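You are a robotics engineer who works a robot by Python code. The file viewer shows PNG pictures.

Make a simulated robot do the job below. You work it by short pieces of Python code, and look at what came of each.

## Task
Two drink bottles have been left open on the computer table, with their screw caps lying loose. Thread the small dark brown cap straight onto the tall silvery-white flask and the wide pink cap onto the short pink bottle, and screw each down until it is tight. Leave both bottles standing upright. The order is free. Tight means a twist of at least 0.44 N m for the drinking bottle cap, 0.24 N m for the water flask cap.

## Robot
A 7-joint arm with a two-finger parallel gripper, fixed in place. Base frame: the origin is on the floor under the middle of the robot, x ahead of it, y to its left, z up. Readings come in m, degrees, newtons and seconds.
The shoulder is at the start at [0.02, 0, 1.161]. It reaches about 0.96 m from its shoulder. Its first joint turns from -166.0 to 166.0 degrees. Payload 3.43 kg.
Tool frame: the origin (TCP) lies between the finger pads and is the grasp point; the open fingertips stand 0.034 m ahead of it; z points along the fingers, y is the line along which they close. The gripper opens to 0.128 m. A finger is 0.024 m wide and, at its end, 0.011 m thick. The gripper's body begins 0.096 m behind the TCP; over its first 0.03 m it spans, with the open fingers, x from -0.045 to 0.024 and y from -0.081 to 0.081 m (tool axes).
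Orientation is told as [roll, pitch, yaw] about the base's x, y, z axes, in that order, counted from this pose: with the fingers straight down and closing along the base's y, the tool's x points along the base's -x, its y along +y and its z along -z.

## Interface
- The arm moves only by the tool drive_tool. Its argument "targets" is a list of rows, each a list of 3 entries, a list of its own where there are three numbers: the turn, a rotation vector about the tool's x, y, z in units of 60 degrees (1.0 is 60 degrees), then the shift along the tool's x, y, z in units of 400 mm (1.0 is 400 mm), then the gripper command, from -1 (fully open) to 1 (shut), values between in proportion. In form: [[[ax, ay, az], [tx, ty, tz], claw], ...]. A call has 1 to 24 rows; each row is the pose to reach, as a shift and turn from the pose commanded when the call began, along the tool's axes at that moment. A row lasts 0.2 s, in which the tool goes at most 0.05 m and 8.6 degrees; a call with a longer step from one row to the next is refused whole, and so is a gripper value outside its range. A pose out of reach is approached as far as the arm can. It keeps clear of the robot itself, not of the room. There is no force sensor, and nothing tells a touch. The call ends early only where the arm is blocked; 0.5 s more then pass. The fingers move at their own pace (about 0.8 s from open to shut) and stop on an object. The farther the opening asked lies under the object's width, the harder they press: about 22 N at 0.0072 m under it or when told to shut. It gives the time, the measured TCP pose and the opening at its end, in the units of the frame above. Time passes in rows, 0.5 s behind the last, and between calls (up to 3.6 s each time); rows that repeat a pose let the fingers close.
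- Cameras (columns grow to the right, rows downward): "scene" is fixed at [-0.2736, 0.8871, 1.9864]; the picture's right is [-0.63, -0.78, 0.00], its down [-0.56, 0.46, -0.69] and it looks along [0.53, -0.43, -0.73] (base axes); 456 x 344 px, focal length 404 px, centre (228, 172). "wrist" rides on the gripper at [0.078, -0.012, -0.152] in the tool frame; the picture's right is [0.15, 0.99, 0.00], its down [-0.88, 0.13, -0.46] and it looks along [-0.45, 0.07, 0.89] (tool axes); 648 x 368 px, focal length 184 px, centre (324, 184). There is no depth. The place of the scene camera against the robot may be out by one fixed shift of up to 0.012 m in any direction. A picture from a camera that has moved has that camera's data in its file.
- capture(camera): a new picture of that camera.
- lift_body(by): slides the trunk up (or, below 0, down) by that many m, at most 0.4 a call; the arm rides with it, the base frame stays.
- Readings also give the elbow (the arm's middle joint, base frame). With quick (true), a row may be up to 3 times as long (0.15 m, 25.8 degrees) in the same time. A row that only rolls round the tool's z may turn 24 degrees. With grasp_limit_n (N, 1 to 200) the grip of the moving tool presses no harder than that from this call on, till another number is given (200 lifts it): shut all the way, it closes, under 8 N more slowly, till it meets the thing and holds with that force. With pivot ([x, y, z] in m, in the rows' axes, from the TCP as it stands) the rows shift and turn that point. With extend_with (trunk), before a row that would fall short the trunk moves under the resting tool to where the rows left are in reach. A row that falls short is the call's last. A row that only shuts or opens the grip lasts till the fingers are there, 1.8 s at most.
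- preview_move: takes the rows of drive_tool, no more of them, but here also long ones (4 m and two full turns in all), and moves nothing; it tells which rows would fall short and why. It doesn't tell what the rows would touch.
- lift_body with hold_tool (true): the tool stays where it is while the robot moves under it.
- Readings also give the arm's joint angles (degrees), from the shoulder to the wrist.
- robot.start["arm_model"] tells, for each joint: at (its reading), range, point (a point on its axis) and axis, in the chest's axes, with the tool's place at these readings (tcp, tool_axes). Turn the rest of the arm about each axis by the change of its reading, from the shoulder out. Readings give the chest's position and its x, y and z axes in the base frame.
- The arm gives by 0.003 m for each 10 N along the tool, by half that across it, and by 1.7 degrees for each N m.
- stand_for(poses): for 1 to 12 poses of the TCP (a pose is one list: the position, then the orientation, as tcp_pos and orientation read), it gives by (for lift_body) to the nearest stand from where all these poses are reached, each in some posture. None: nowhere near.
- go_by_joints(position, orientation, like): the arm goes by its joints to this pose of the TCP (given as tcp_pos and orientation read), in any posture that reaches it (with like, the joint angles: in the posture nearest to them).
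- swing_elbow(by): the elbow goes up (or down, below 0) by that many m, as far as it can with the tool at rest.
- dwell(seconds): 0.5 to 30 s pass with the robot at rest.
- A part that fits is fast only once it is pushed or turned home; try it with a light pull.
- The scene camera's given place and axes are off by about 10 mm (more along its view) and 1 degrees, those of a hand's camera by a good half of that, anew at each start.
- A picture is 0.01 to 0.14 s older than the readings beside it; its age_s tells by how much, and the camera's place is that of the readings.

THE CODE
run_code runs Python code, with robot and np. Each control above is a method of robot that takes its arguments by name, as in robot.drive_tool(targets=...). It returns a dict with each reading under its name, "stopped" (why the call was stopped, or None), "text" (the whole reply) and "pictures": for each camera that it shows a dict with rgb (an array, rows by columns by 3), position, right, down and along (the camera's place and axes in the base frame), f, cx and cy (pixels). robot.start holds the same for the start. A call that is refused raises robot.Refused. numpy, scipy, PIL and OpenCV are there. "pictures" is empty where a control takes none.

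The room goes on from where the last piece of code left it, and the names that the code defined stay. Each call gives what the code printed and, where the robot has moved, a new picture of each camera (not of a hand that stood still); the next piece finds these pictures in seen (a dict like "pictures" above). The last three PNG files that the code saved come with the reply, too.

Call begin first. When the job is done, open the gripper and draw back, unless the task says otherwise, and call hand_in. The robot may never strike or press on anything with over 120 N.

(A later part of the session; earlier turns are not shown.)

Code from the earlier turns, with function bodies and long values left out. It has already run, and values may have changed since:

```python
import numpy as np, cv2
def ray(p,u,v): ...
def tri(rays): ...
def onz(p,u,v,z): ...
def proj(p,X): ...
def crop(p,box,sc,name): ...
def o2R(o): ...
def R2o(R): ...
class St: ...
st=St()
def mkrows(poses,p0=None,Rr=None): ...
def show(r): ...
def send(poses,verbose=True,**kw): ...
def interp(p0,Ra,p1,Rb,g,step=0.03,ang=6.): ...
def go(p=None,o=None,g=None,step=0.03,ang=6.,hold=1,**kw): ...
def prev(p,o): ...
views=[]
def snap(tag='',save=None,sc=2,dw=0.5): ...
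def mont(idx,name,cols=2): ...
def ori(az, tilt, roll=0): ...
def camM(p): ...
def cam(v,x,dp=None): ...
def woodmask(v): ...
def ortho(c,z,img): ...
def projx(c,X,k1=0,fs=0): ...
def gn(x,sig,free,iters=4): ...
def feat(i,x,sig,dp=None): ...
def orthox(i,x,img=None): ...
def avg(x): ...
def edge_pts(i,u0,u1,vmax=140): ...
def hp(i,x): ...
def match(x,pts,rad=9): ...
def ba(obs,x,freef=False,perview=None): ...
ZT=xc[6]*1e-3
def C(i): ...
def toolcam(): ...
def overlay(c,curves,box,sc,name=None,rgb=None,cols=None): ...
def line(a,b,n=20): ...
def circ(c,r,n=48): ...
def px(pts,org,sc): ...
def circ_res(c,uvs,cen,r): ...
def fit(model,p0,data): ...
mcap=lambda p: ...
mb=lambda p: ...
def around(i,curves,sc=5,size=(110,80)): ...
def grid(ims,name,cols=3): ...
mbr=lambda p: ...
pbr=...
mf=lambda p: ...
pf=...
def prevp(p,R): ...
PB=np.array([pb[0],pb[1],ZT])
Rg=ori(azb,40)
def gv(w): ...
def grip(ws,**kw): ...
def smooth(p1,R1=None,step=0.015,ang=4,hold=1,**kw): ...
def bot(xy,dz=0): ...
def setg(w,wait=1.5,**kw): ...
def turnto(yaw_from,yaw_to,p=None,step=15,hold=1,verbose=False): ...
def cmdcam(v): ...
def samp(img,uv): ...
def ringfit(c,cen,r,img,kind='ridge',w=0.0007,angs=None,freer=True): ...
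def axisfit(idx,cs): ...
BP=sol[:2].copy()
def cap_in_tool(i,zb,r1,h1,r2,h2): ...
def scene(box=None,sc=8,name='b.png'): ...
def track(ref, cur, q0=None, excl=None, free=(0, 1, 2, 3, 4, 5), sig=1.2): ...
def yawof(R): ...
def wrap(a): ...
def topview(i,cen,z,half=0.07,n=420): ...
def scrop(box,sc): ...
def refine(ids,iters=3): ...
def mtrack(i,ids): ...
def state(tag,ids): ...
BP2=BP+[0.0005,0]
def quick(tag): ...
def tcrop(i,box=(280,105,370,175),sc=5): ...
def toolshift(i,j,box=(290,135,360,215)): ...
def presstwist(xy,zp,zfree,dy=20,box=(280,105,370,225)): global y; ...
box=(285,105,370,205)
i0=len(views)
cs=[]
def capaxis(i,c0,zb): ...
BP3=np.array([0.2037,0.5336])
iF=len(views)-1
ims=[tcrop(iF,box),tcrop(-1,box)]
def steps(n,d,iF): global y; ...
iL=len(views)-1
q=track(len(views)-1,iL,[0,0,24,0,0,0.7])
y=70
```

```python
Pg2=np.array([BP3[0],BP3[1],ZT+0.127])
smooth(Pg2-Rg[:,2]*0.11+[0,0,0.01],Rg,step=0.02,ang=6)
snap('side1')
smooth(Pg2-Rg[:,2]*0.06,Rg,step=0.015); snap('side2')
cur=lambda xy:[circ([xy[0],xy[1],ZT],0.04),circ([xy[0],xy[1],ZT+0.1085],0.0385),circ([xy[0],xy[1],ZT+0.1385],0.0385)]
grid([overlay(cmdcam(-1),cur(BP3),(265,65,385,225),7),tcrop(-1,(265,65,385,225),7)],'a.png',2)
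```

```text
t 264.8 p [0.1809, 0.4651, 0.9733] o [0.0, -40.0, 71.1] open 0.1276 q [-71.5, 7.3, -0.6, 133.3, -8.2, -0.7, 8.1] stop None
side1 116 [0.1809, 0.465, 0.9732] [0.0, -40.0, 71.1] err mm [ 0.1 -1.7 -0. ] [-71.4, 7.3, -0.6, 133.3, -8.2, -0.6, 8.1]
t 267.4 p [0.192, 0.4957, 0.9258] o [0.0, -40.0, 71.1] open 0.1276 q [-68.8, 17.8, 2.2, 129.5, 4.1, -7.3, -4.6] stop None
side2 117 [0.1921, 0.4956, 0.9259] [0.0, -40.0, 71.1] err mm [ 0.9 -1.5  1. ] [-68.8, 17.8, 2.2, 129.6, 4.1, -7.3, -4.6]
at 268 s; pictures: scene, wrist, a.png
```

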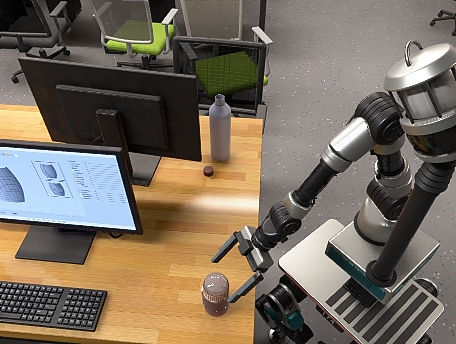

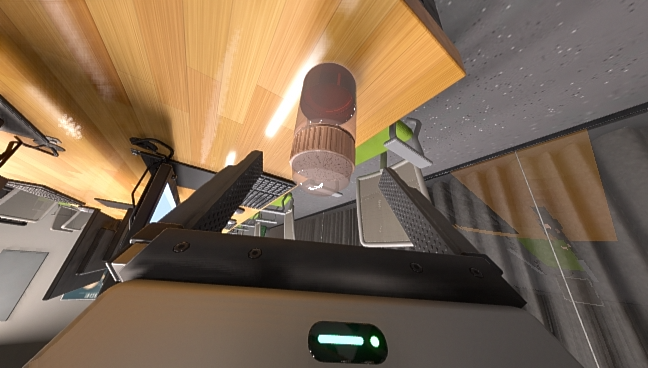

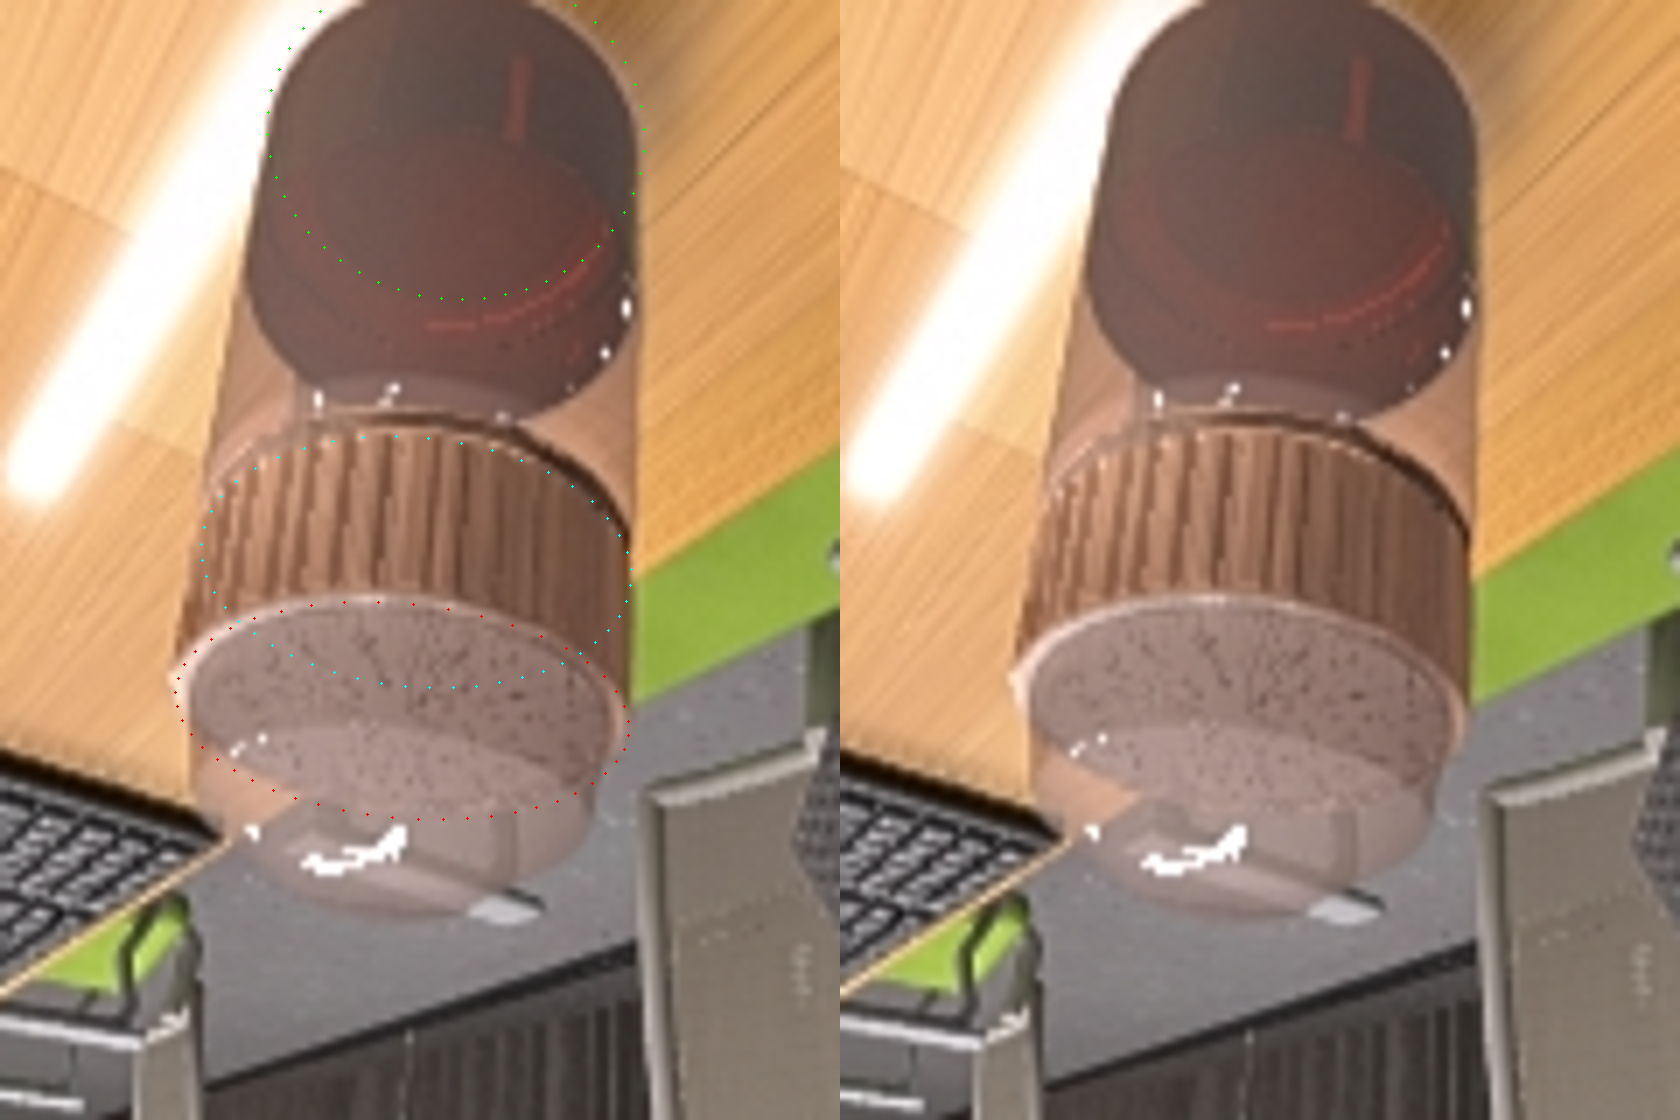

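```python
smooth(Pg2,Rg,step=0.015,verbose=False)
setg(0.09,0.5); setg(0.0,2.5); snap('g'); n0=len(views)-1
smooth(Pg2+[0,0,0.012],step=0.005,verbose=False); snap('lift')
Pb2=np.array([PB[0]-0.002,PB[1]-0.002,ZT+0.127])
smooth(Pb2+[0,0,0.012],step=0.015); snap('there')
grid([tcrop(i,(265,45,385,245),4) for i in range(n0,n0+3)],'a.png',3)
```

```text
grip 0.0897 0.0897 t 270.9
grip 0.0776 0.0776 t 274.4
g 118 [0.2048, 0.5327, 0.8793] [0.0, -40.1, 70.9] err mm [ 1.1 -0.9  0.3] [-68.8, 28.2, 2.4, 123.1, 4.0, -11.4, -4.7]
lift 119 [0.2055, 0.5317, 0.891] [0.0, -40.0, 71.0] err mm [ 1.8 -1.9  0. ] [-68.7, 26.7, 2.3, 123.0, 4.1, -9.8, -4.8]
t 280.6 p [0.2567, 0.6894, 0.8909] o [0.0, -40.0, 71.1] open 0.0776 q [-72.2, 45.4, -1.6, 86.0, 5.2, 8.5, -4.3] stop None
there 120 [0.2567, 0.6894, 0.891] [0.0, -40.0, 71.1] err mm [ 1.7 -0.4  0. ] [-72.3, 45.5, -1.6, 86.0, 5.2, 8.5, -4.2]
at 281 s; pictures: scene, wrist, a.png
```

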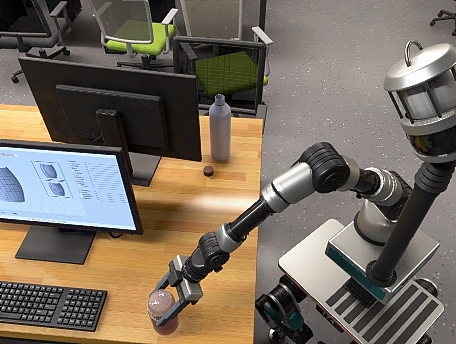

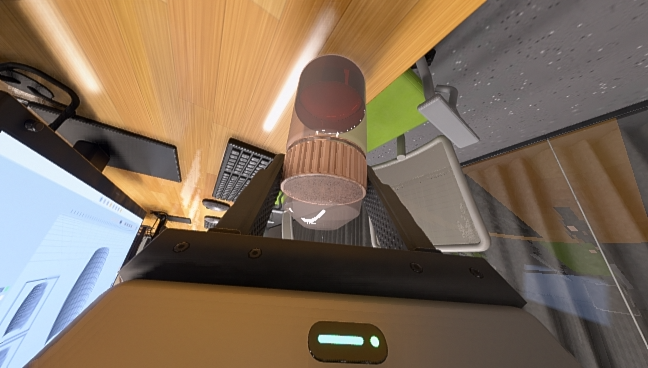

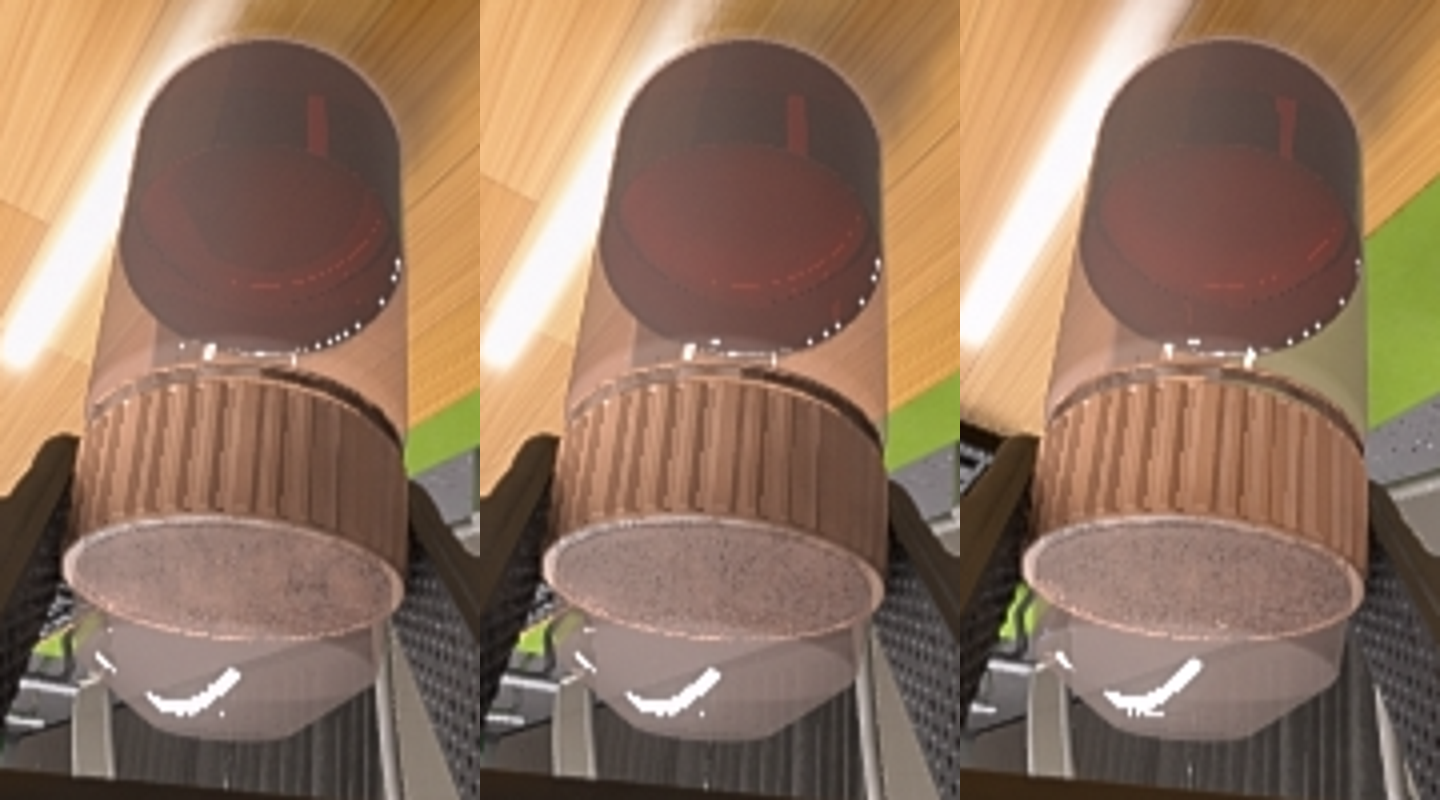

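```python
smooth(Pb2+[0,0,-0.001],step=0.004,verbose=False); snap('down')
setg(0.128,1.0)
smooth(Pb2-Rg[:,2]*0.10+[0,0,0.03],step=0.02,verbose=False); snap('left','a.png')
smooth([0.26,0.47,1.0],ori(62,25),step=0.03,ang=6,verbose=False)
smooth([0.42,0.30,0.96],ori(36,25),step=0.03,ang=6)
Rc=ori(20,45); BC=np.array([pbr[0],pbr[1],ZT])
Pc=BC+[-0.0013,0.0013,0.0205]-0.020*Rc[:,2]
prevp(Pc,Rc)
setg(0.07,0.5)
smooth(Pc-Rc[:,2]*0.15,Rc,step=0.025,ang=6); snap('c1')
```

```text
down 121 [0.2568, 0.6895, 0.8797] [-0.2, -40.3, 71.0] err mm [ 1.8 -0.3  1.7] [-72.2, 46.4, -1.5, 86.5, 5.1, 7.0, -4.3]
grip 0.1276 0.1276 t 284.8
left 122 [0.2366, 0.6285, 0.986] [-0.2, -40.1, 71.1] err mm [ 2.4 -0.5  0.4] [-73.0, 28.4, -2.5, 99.0, 4.3, 12.5, -3.7]
t 293.5 p [0.4221, 0.2975, 0.9598] o [-0.1, -25.1, 36.1] open 0.1276 q [-49.5, 13.5, -14.2, 121.0, 8.5, 21.0, -6.9] stop None
every row is in reach
grip 0.0696 0.0696 t 294.8
t 298.2 p [0.5725, 0.1503, 0.8944] o [-0.2, -45.1, 20.2] open 0.0696 q [7.7, 29.9, 23.9, 124.1, 12.6, -17.1, -25.1] stop None
c1 123 [0.5725, 0.1499, 0.8942] [-0.2, -45.1, 20.2] err mm [ 1.5 -0.3  1.5] [7.7, 30.0, 24.0, 124.1, 12.5, -17.1, -25.0]
at 299 s; pictures: scene, wrist, a.png
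```

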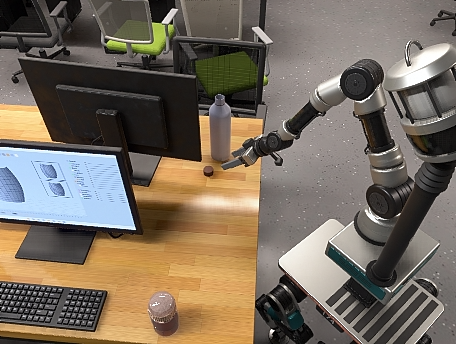

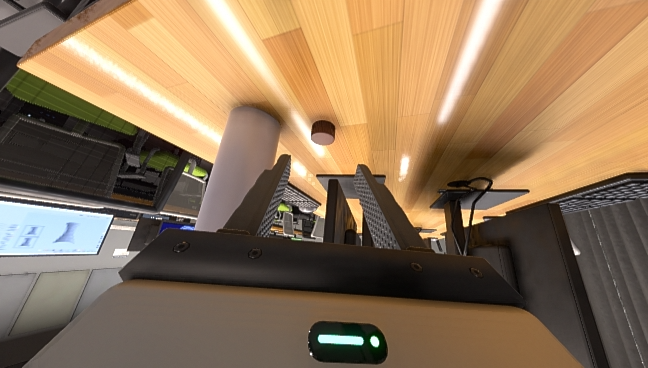

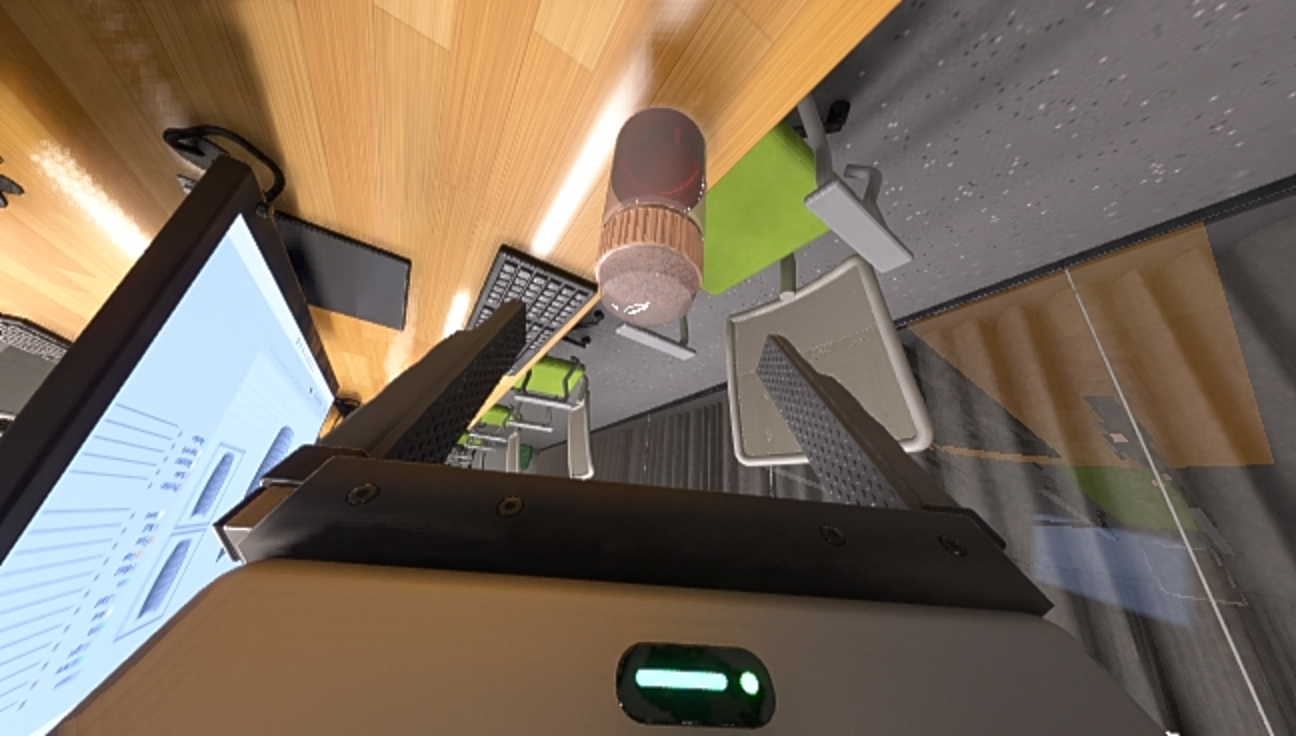

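```python
smooth(Pc-Rc[:,2]*0.045,Rc,step=0.02); snap('c2')
monl=line([0.6887,0.2219,0.8436],[0.6887,0.2219,1.0],30)
grid([overlay(C(i),[circ(*a) for a in mbr(pbr)]+[monl,circ([pf[0],pf[1],ZT],pf[2])],(200,85,400,235),4) for i in (-2,-1)],'a.png',2)
overlay(C(-1),[circ(*a) for a in mbr(pbr)],(290,115,360,185),12,'b.png');
```

```text
t 300.9 p [0.6416, 0.1747, 0.8199] o [-0.2, -45.1, 20.3] open 0.0696 q [0.9, 46.2, 18.7, 108.6, 13.3, -18.4, -27.6] stop None
c2 124 [0.6414, 0.1748, 0.8198] [-0.2, -45.1, 20.3] err mm [ 0.7 -0.8  1.4] [0.9, 46.2, 18.7, 108.6, 13.3, -18.5, -27.6]
at 301 s; pictures: scene, wrist, a.png, b.png
```

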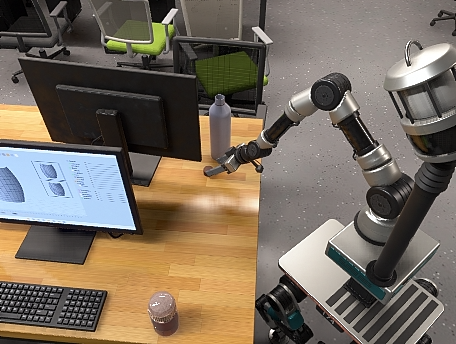

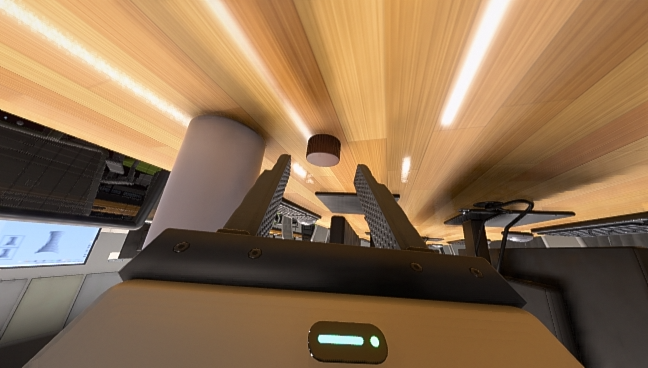

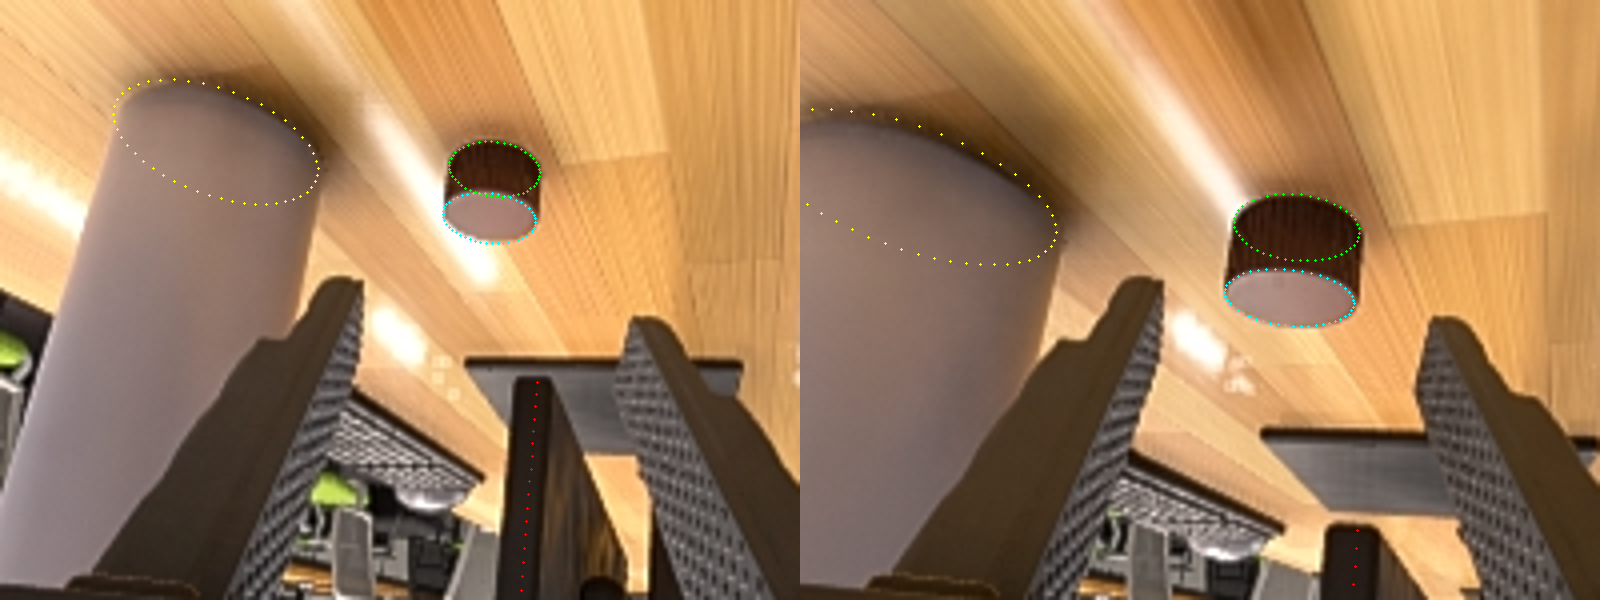

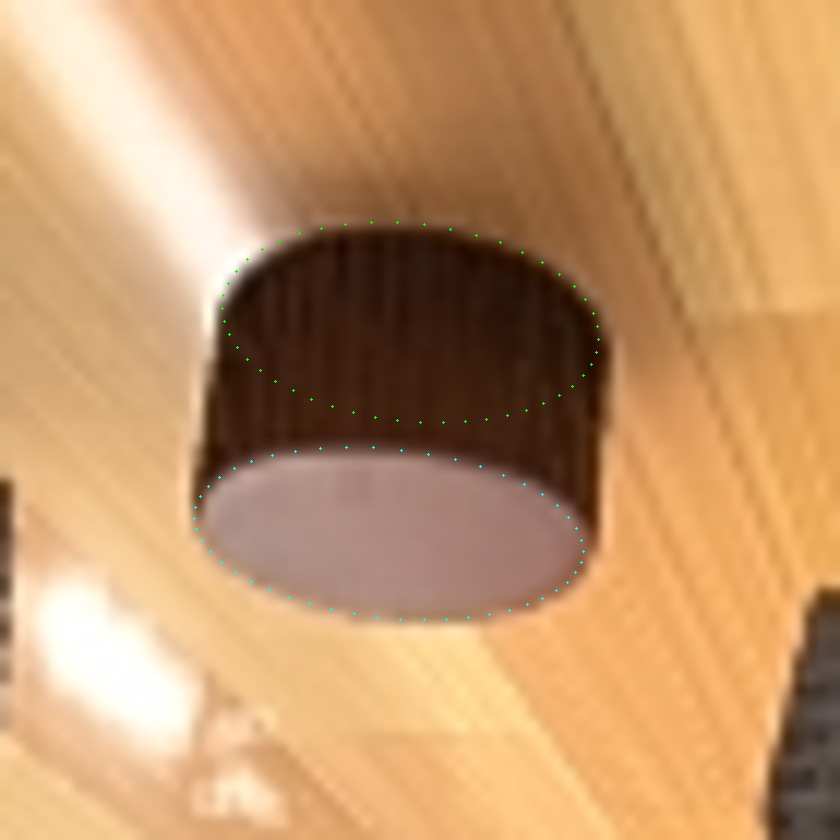

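```python
smooth(Pc+[0,0,0.0005],Rc,step=0.012); snap('at'); n0=len(views)-1
setg(0.0,2.5); snap('g')
smooth(Pc+[0,0,0.012]-0.02*Rc[:,2],step=0.008); snap('lift')
grid([tcrop(i,(275,125,375,215),6) for i in range(n0,n0+3)],'a.png',3)
```

```text
t 303.1 p [0.671, 0.185, 0.7891] o [-0.2, -45.1, 20.2] open 0.0696 q [-1.2, 53.1, 17.1, 100.5, 13.2, -17.4, -28.2] stop None
at 125 [0.671, 0.1852, 0.7891] [-0.2, -45.1, 20.2] err mm [ 0.4 -1.3  2. ] [-1.3, 53.1, 17.1, 100.5, 13.2, -17.4, -28.2]
grip 0.0403 0.0403 t 306.6
g 126 [0.671, 0.1852, 0.7893] [-0.2, -45.1, 20.2] err mm [ 0.4 -1.3  2.2] [-1.2, 53.1, 17.2, 100.5, 13.2, -17.5, -28.2]
t 308.7 p [0.6577, 0.1814, 0.813] o [-0.2, -45.1, 20.2] open 0.0403 q [-0.6, 48.6, 17.5, 104.5, 13.5, -17.0, -27.6] stop None
lift 127 [0.6577, 0.1814, 0.813] [-0.2, -45.1, 20.2] err mm [ 0.4 -0.2  0.3] [-0.6, 48.6, 17.5, 104.6, 13.5, -17.0, -27.6]
at 309 s; pictures: scene, wrist, a.png
```

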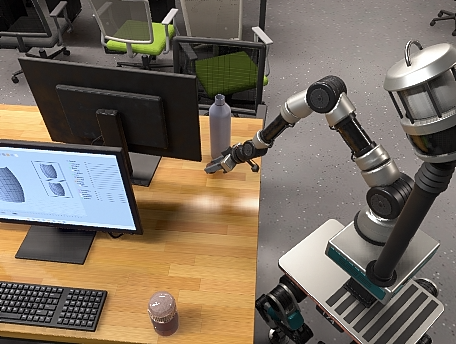

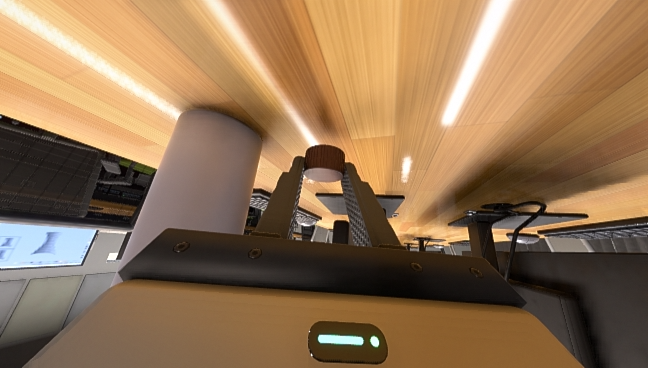

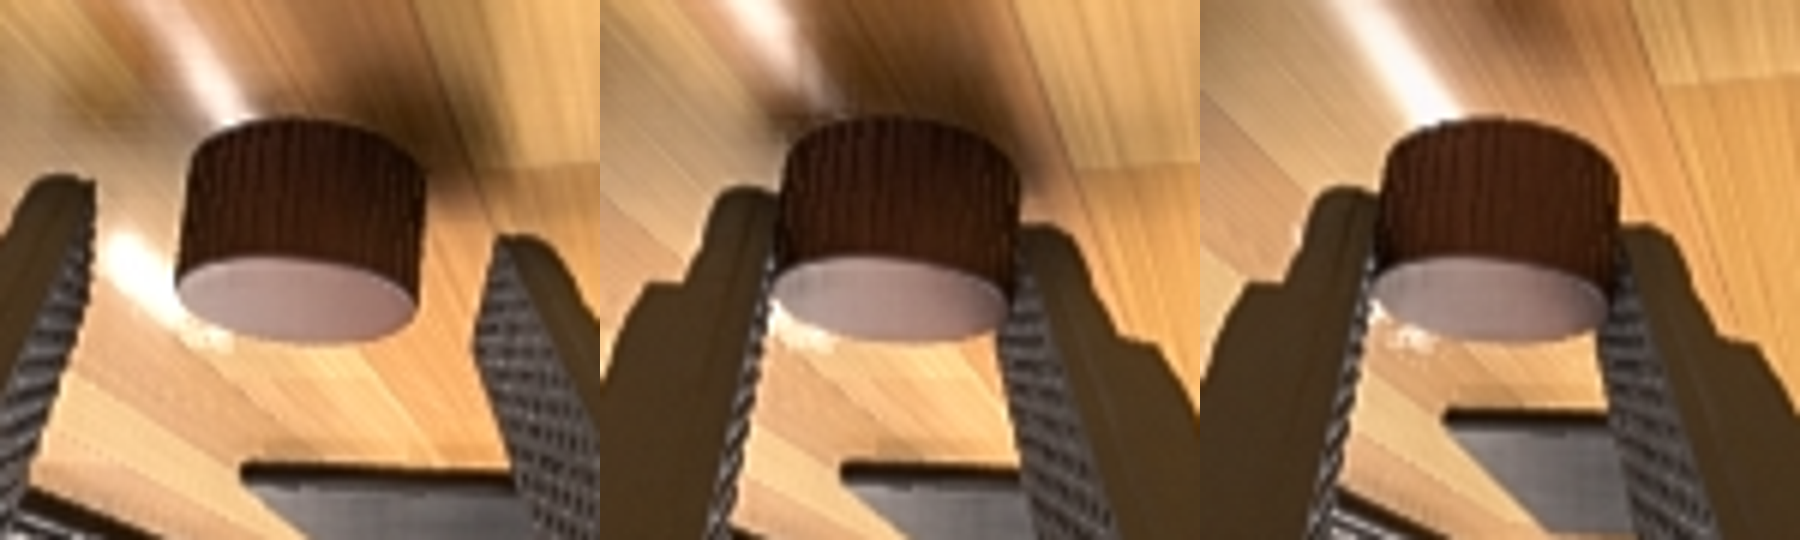

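```python
smooth([0.58,0.155,0.86],step=0.025,verbose=False)
Rc2=ori(55,45); BC2=np.array([0.35,0.47,ZT]); Pc2=BC2+[0,0,0.021]-0.020*Rc2[:,2]
smooth([0.48,0.33,0.86],ori(37,45),step=0.03,verbose=False)
smooth(Pc2+[0,0,0.02],Rc2,step=0.03); snap('over')
smooth(Pc2+[0,0,-0.0005],step=0.005); snap('down')
setg(0.07,1.0); snap('open')
smooth(Pc2-Rc2[:,2]*0.06+[0,0,0.05],step=0.02,verbose=False); snap('off')
grid([tcrop(i,(275,85,375,215),4) for i in range(-4,0)],'a.png',4)
```

```text
t 316.4 p [0.3416, 0.4587, 0.8081] o [0.2, -44.9, 54.9] open 0.0403 q [-29.1, 44.3, 28.8, 125.3, 19.7, -33.1, -33.7] stop None
over 128 [0.3414, 0.4588, 0.8084] [0.2, -44.9, 54.9] err mm [-0.5  0.4  1.3] [-29.2, 44.2, 28.8, 125.4, 19.9, -33.2, -33.7]
t 318.6 p [0.3429, 0.4574, 0.7895] o [0.2, -45.0, 54.8] open 0.0403 q [-29.3, 47.7, 28.3, 124.5, 18.0, -35.5, -33.4] stop None
down 129 [0.3429, 0.4574, 0.7894] [0.2, -45.0, 54.8] err mm [ 1.  -1.   2.8] [-29.3, 47.7, 28.3, 124.5, 17.9, -35.6, -33.4]
grip 0.0704 0.0704 t 320.7
open 130 [0.344, 0.4578, 0.7867] [0.2, -45.0, 54.8] err mm [ 2.1 -0.6  0.1] [-29.3, 47.9, 28.3, 124.5, 17.8, -35.7, -33.3]
off 131 [0.3207, 0.4199, 0.8788] [0.2, -45.0, 54.8] err mm [ 3.1 -3.8 -0.7] [-25.4, 28.7, 31.9, 134.8, 21.3, -27.2, -30.2]
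at 324 s; pictures: scene, wrist, a.png
```

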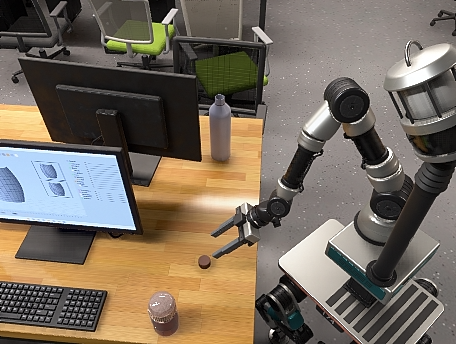

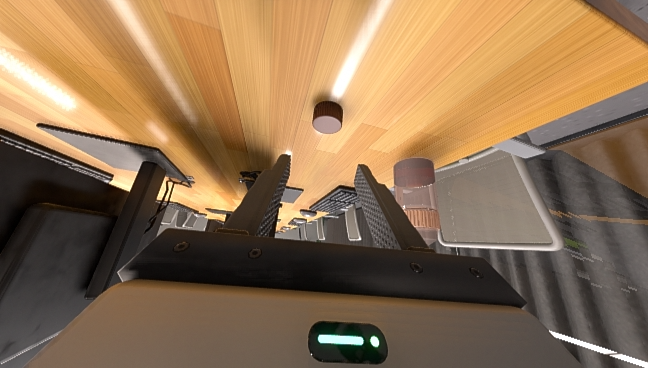

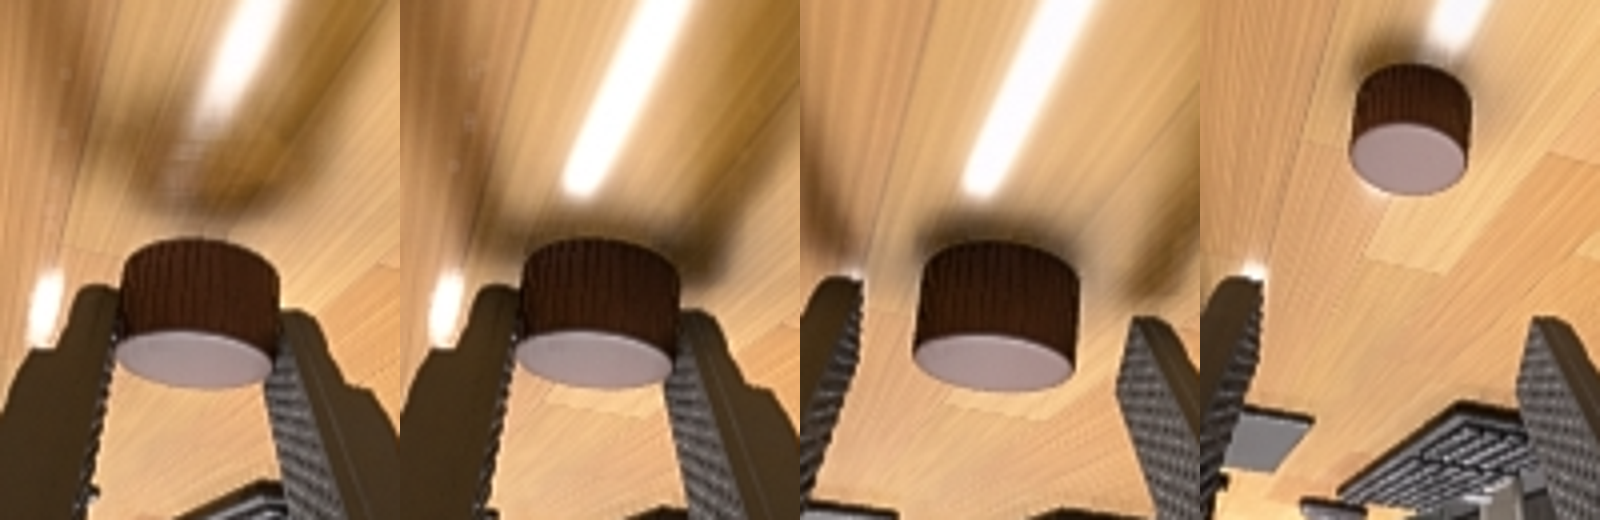

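```python
FL=np.array([pf[0]-0.001,pf[1]+0.001,ZT]); Rf=ori(7,50); Pf=FL+[0,0,0.208]
prevp(Pf,Rf)
smooth([0.47,0.30,1.03],ori(34,40),step=0.03,ang=6,verbose=False)
setg(0.128,0.5)
smooth(Pf-Rf[:,2]*0.17,Rf,step=0.03,ang=6); snap('f1')
smooth(Pf-Rf[:,2]*0.10,Rf,step=0.02); snap('f2')
fcur=lambda xy:[circ([xy[0],xy[1],ZT],pf[2]),circ([xy[0],xy[1],ZT+pf[3]],pf[4]),circ([xy[0],xy[1],ZT+pf[5]],pf[4]),circ([xy[0],xy[1],ZT+0.208],pf[2])]
grid([overlay(cmdcam(i),fcur(FL),(240,20,420,260),4) for i in (-2,-1)],'a.png',2)
```

```text
every row is in reach
grip 0.1277 0.1277 t 328.5
t 332.1 p [0.6119, 0.062, 1.0693] o [0.1, -49.9, 7.1] open 0.1277 q [-21.0, 10.6, -17.2, 116.1, 49.2, 5.7, -48.5] stop None
f1 132 [0.6118, 0.062, 1.0693] [0.1, -49.9, 7.1] err mm [ 1.1 -2.1  0.1] [-21.1, 10.6, -17.2, 116.1, 49.1, 5.7, -48.5]
t 334.4 p [0.6647, 0.0706, 1.024] o [0.1, -49.9, 7.1] open 0.1277 q [-4.0, 21.5, 2.1, 108.4, 55.2, 0.4, -56.4] stop None
f2 133 [0.6647, 0.0706, 1.0237] [0.1, -49.9, 7.1] err mm [ 0.8 -0.1 -0.5] [-3.9, 21.5, 2.3, 108.5, 55.2, 0.4, -56.4]
at 335 s; pictures: scene, wrist, a.png
```

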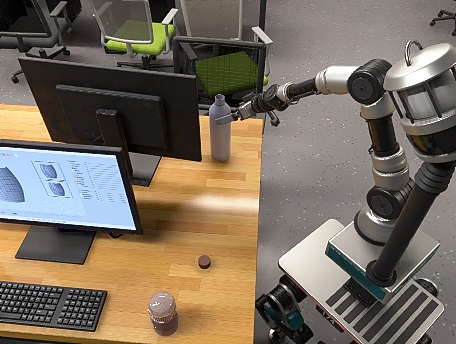

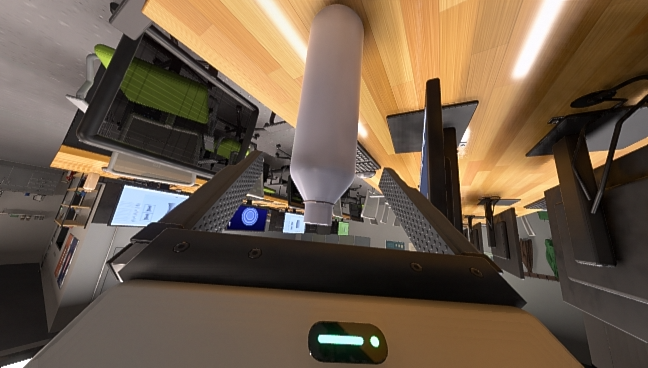

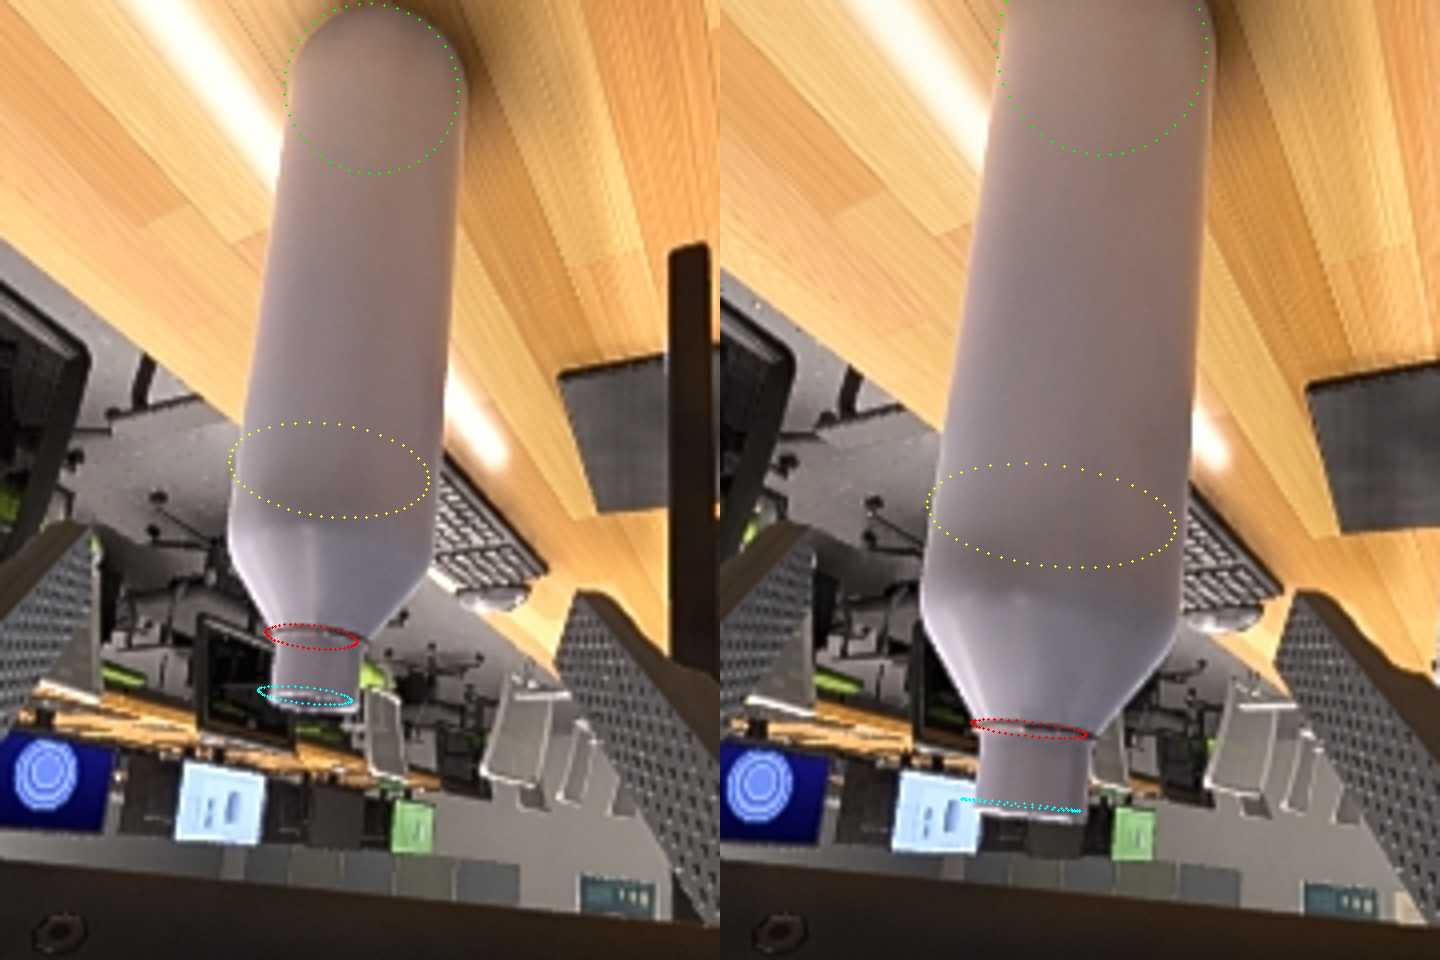

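```python
FL=FL+[0.001,0.003,0]; Pf=FL+[0,0,0.205]
smooth(Pf,Rf,step=0.015); snap('at'); n0=len(views)-1
setg(0.096,0.8); setg(0.0,2.5); snap('g')
smooth(Pf+[0,0,0.014],step=0.004); snap('lift')
grid([overlay(cmdcam(i),fcur(FL),(240,0,420,260),3) for i in range(n0,n0+3)],'a.png',3)
```

```text
t 337.6 p [0.7421, 0.0832, 0.9566] o [0.1, -49.7, 7.0] open 0.1277 q [-2.4, 37.8, 5.5, 93.8, 53.1, -2.3, -55.8] stop None
at 134 [0.7421, 0.083, 0.9567] [0.1, -49.9, 6.9] err mm [ 1.2  0.  -0.3] [-2.3, 37.8, 5.6, 93.8, 53.1, -2.4, -55.8]
grip 0.0956 0.0956 t 339.4
grip 0.0873 0.0873 t 343.3
g 135 [0.7419, 0.0825, 0.9566] [0.2, -49.9, 7.0] err mm [ 1.  -0.5 -0.4] [-1.9, 37.8, 6.2, 94.0, 52.8, -2.7, -55.9]
t 346.2 p [0.7417, 0.0809, 0.9723] o [0.2, -49.9, 6.9] open 0.0873 q [-5.1, 36.1, 1.4, 93.8, 53.9, 0.3, -55.0] stop None
lift 136 [0.7416, 0.081, 0.9718] [0.2, -49.9, 6.9] err mm [ 0.7 -2.   0.8] [-5.0, 36.2, 1.5, 93.8, 53.9, 0.2, -55.0]
at 347 s; pictures: scene, wrist, a.png
```

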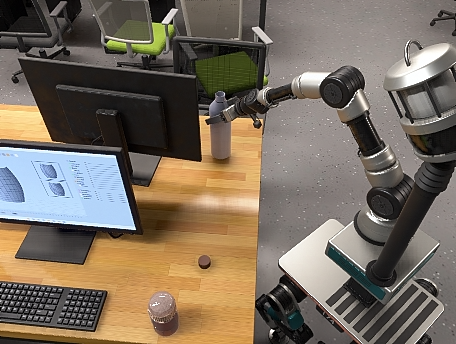

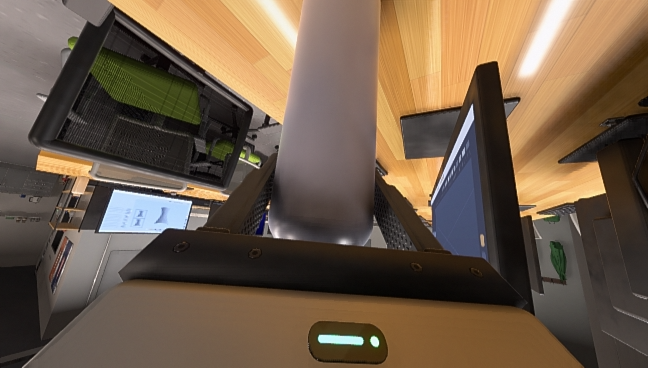

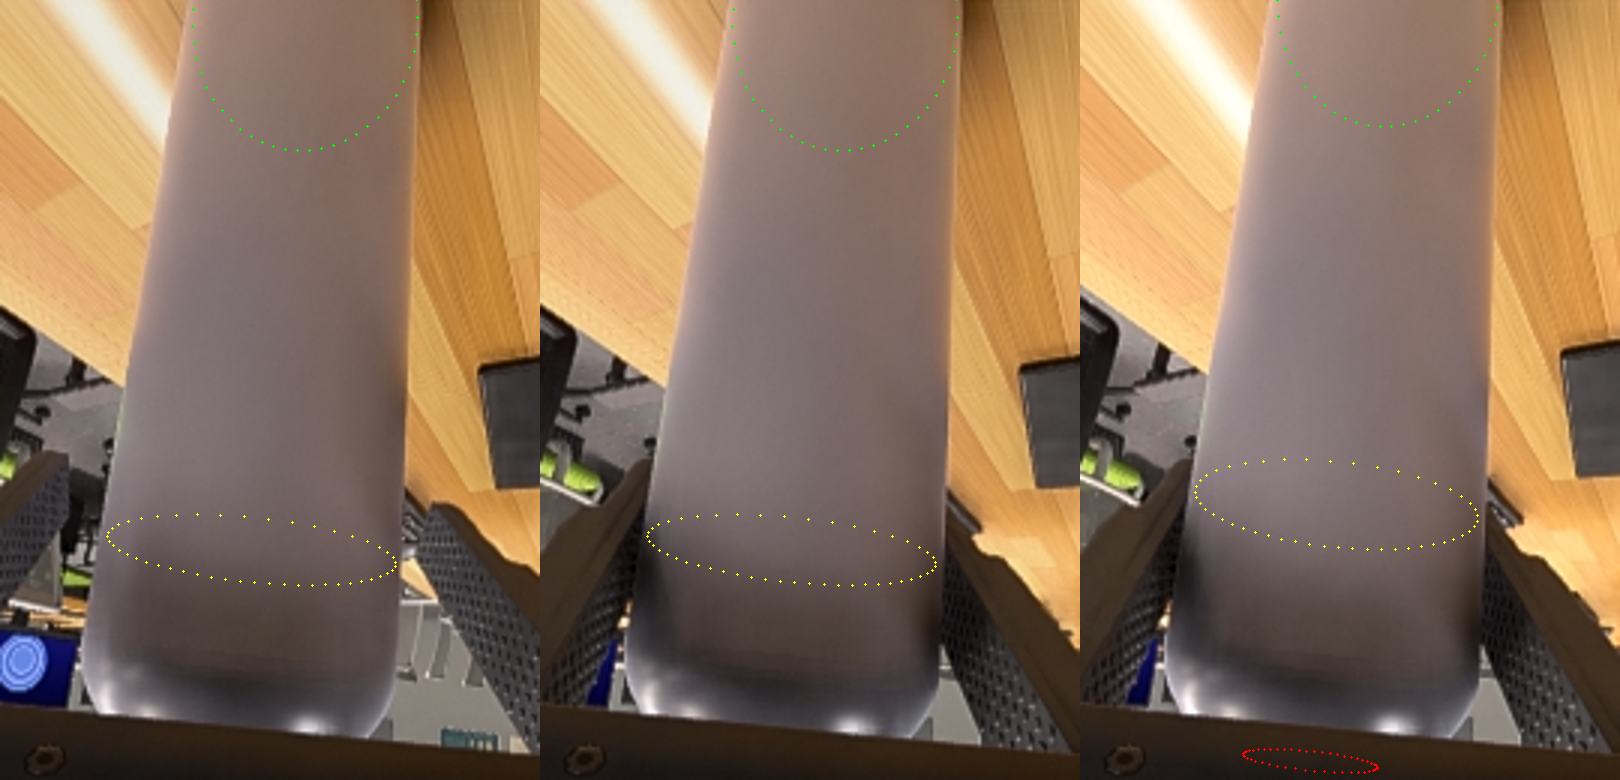

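```python
W2=np.array([0.495,0.25,ZT]); Rf2=ori(27,50)
r=robot.preview_move(targets=mkrows([(np.array([0.62,0.09,Pf[2]+0.014]),Rf,1.),(W2+[0,0,0.219],Rf2,1.)])); print(r['text'])
smooth([0.62,0.09,Pf[2]+0.014],step=0.012); snap('mid')
smooth(W2+[0,0,0.219],Rf2,step=0.012,ang=2); snap('over')
grid([tcrop(i,(240,0,420,260),3) for i in (-3,-2,-1)],'a.png',3)
```

```text
every row is in reach
t 350.6 p [0.62, 0.0892, 0.9719] o [0.2, -49.9, 6.9] open 0.0873 q [15.9, 24.2, 29.1, 119.2, 42.2, -15.4, -47.4] stop None
mid 137 [0.6211, 0.0886, 0.9717] [0.2, -49.9, 6.9] err mm [ 1.1 -1.4  0.7] [15.8, 24.3, 29.1, 119.1, 42.3, -15.4, -47.5]
t 357.9 p [0.4973, 0.2502, 0.9724] o [-0.1, -49.8, 27.3] open 0.0873 q [13.1, 18.5, 45.3, 132.3, 34.3, -19.8, -40.6] stop None
over 138 [0.4971, 0.2504, 0.9724] [-0.2, -49.8, 27.1] err mm [2.1 0.4 1.4] [13.1, 18.5, 45.3, 132.3, 34.4, -19.8, -40.6]
at 358 s; pictures: scene, wrist, a.png
```

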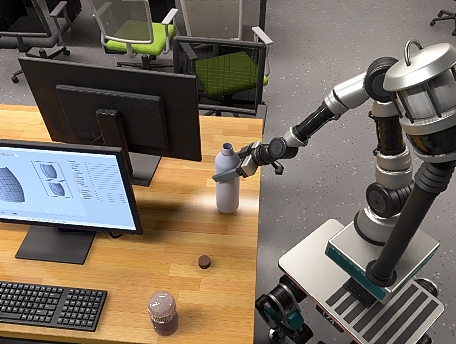

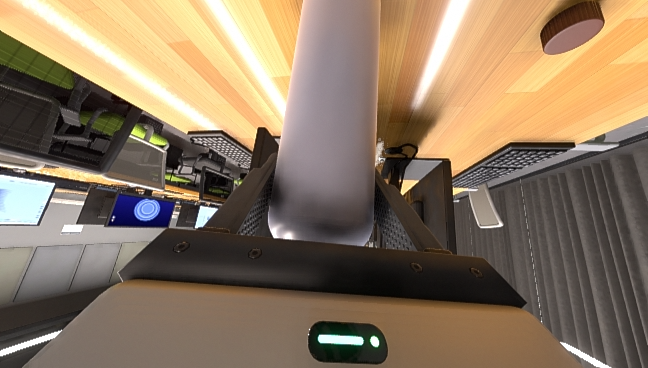

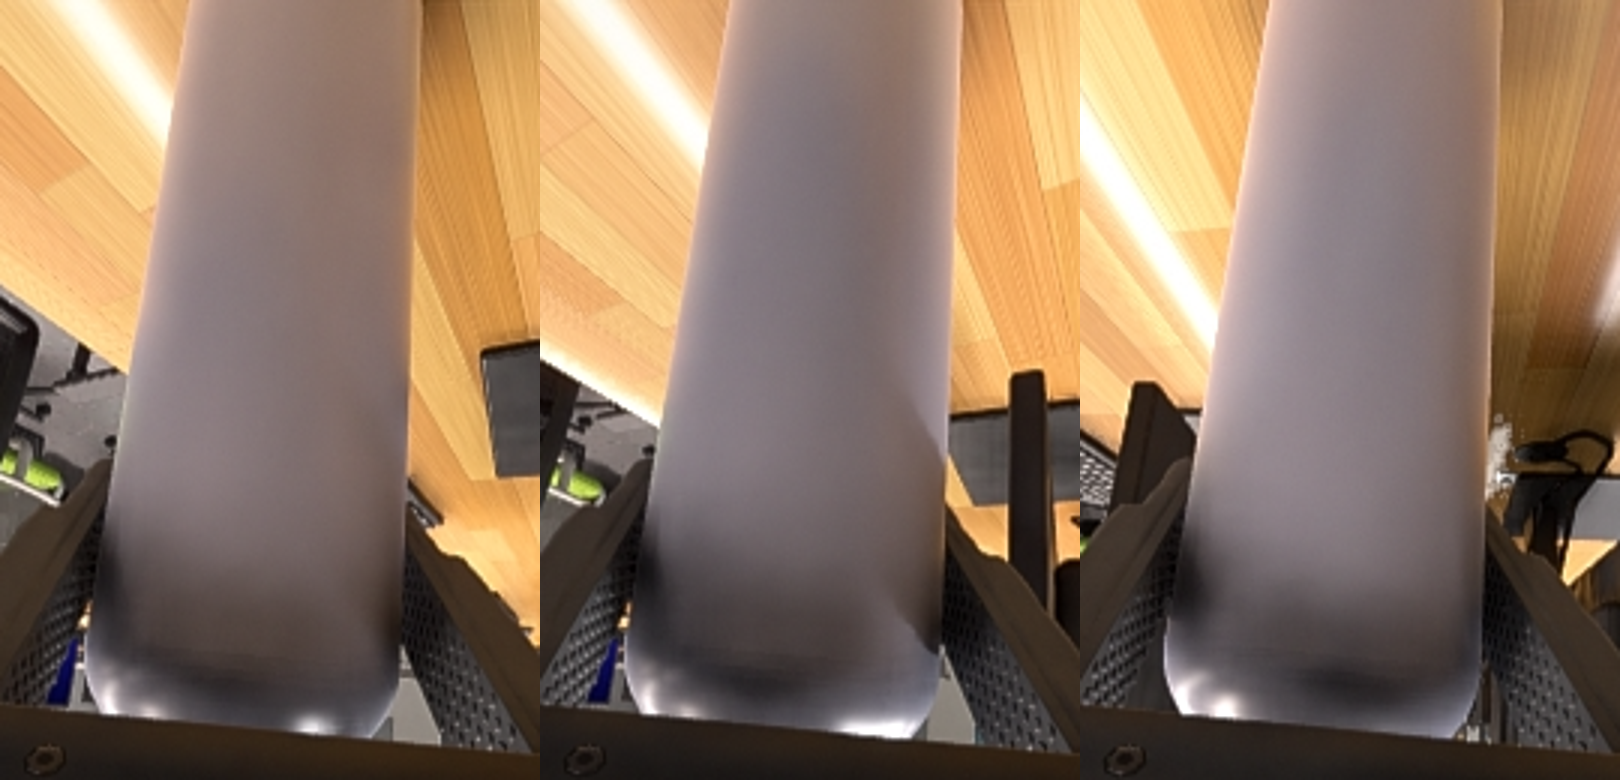

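```python
smooth(W2+[0,0,0.2035],step=0.004); snap('down')
setg(0.128,1.5)
smooth(st.p-Rf2[:,2]*0.03+[0,0,0.03],step=0.015,verbose=False)
smooth(st.p+[0,0,0.13],step=0.025); snap('up','a.png')
smooth([W2[0],W2[1],1.135],ori(27,0),step=0.02,ang=5)
r=robot.lift_body(by=0.10,hold_tool=True); show(r); print(r['chest position'])
snap('top'); overlay(cmdcam(-1),fcur(W2),(270,90,380,200),8,'b.png');
```

```text
t 360.2 p [0.496, 0.2495, 0.9579] o [-0.1, -49.8, 27.3] open 0.0873 q [12.7, 21.2, 45.2, 132.8, 32.8, -22.7, -40.2] stop None
down 139 [0.4956, 0.2494, 0.9579] [-0.1, -49.9, 27.3] err mm [ 0.6 -0.6  2.4] [12.7, 21.2, 45.2, 132.9, 32.7, -22.8, -40.1]
grip 0.1279 0.1279 t 363.1
t 367.8 p [0.4752, 0.2391, 1.1365] o [-0.1, -49.8, 27.3] open 0.1279 q [13.7, -8.9, 37.9, 123.5, 24.6, 14.6, -21.9] stop None
up 140 [0.4753, 0.2392, 1.1366] [-0.1, -49.8, 27.3] err mm [ 0.8 -0.4  1.9] [13.8, -8.9, 38.0, 123.5, 24.6, 14.6, -21.8]
t 371.9 p [0.4957, 0.2496, 1.1356] o [0.0, 0.0, 27.2] open 0.1279 q [0.3, 30.9, 46.4, 68.4, -21.9, 89.3, 14.9] stop None
t 373.9 p [0.4954, 0.2489, 1.135] o [-0.1, 0.1, 27.3] open 0.1279 q [2.1, 33.0, 44.8, 82.2, -23.5, 74.4, 17.2] stop None
[-0.0, 0.0008, 1.1591]
top 141 [0.4956, 0.2489, 1.1353] [0.0, 0.0, 27.2] err mm [ 0.6 -1.1  0.3] [2.1, 33.0, 44.8, 82.2, -23.5, 74.4, 17.2]
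at 374 s; pictures: scene, wrist, a.png, b.png
```

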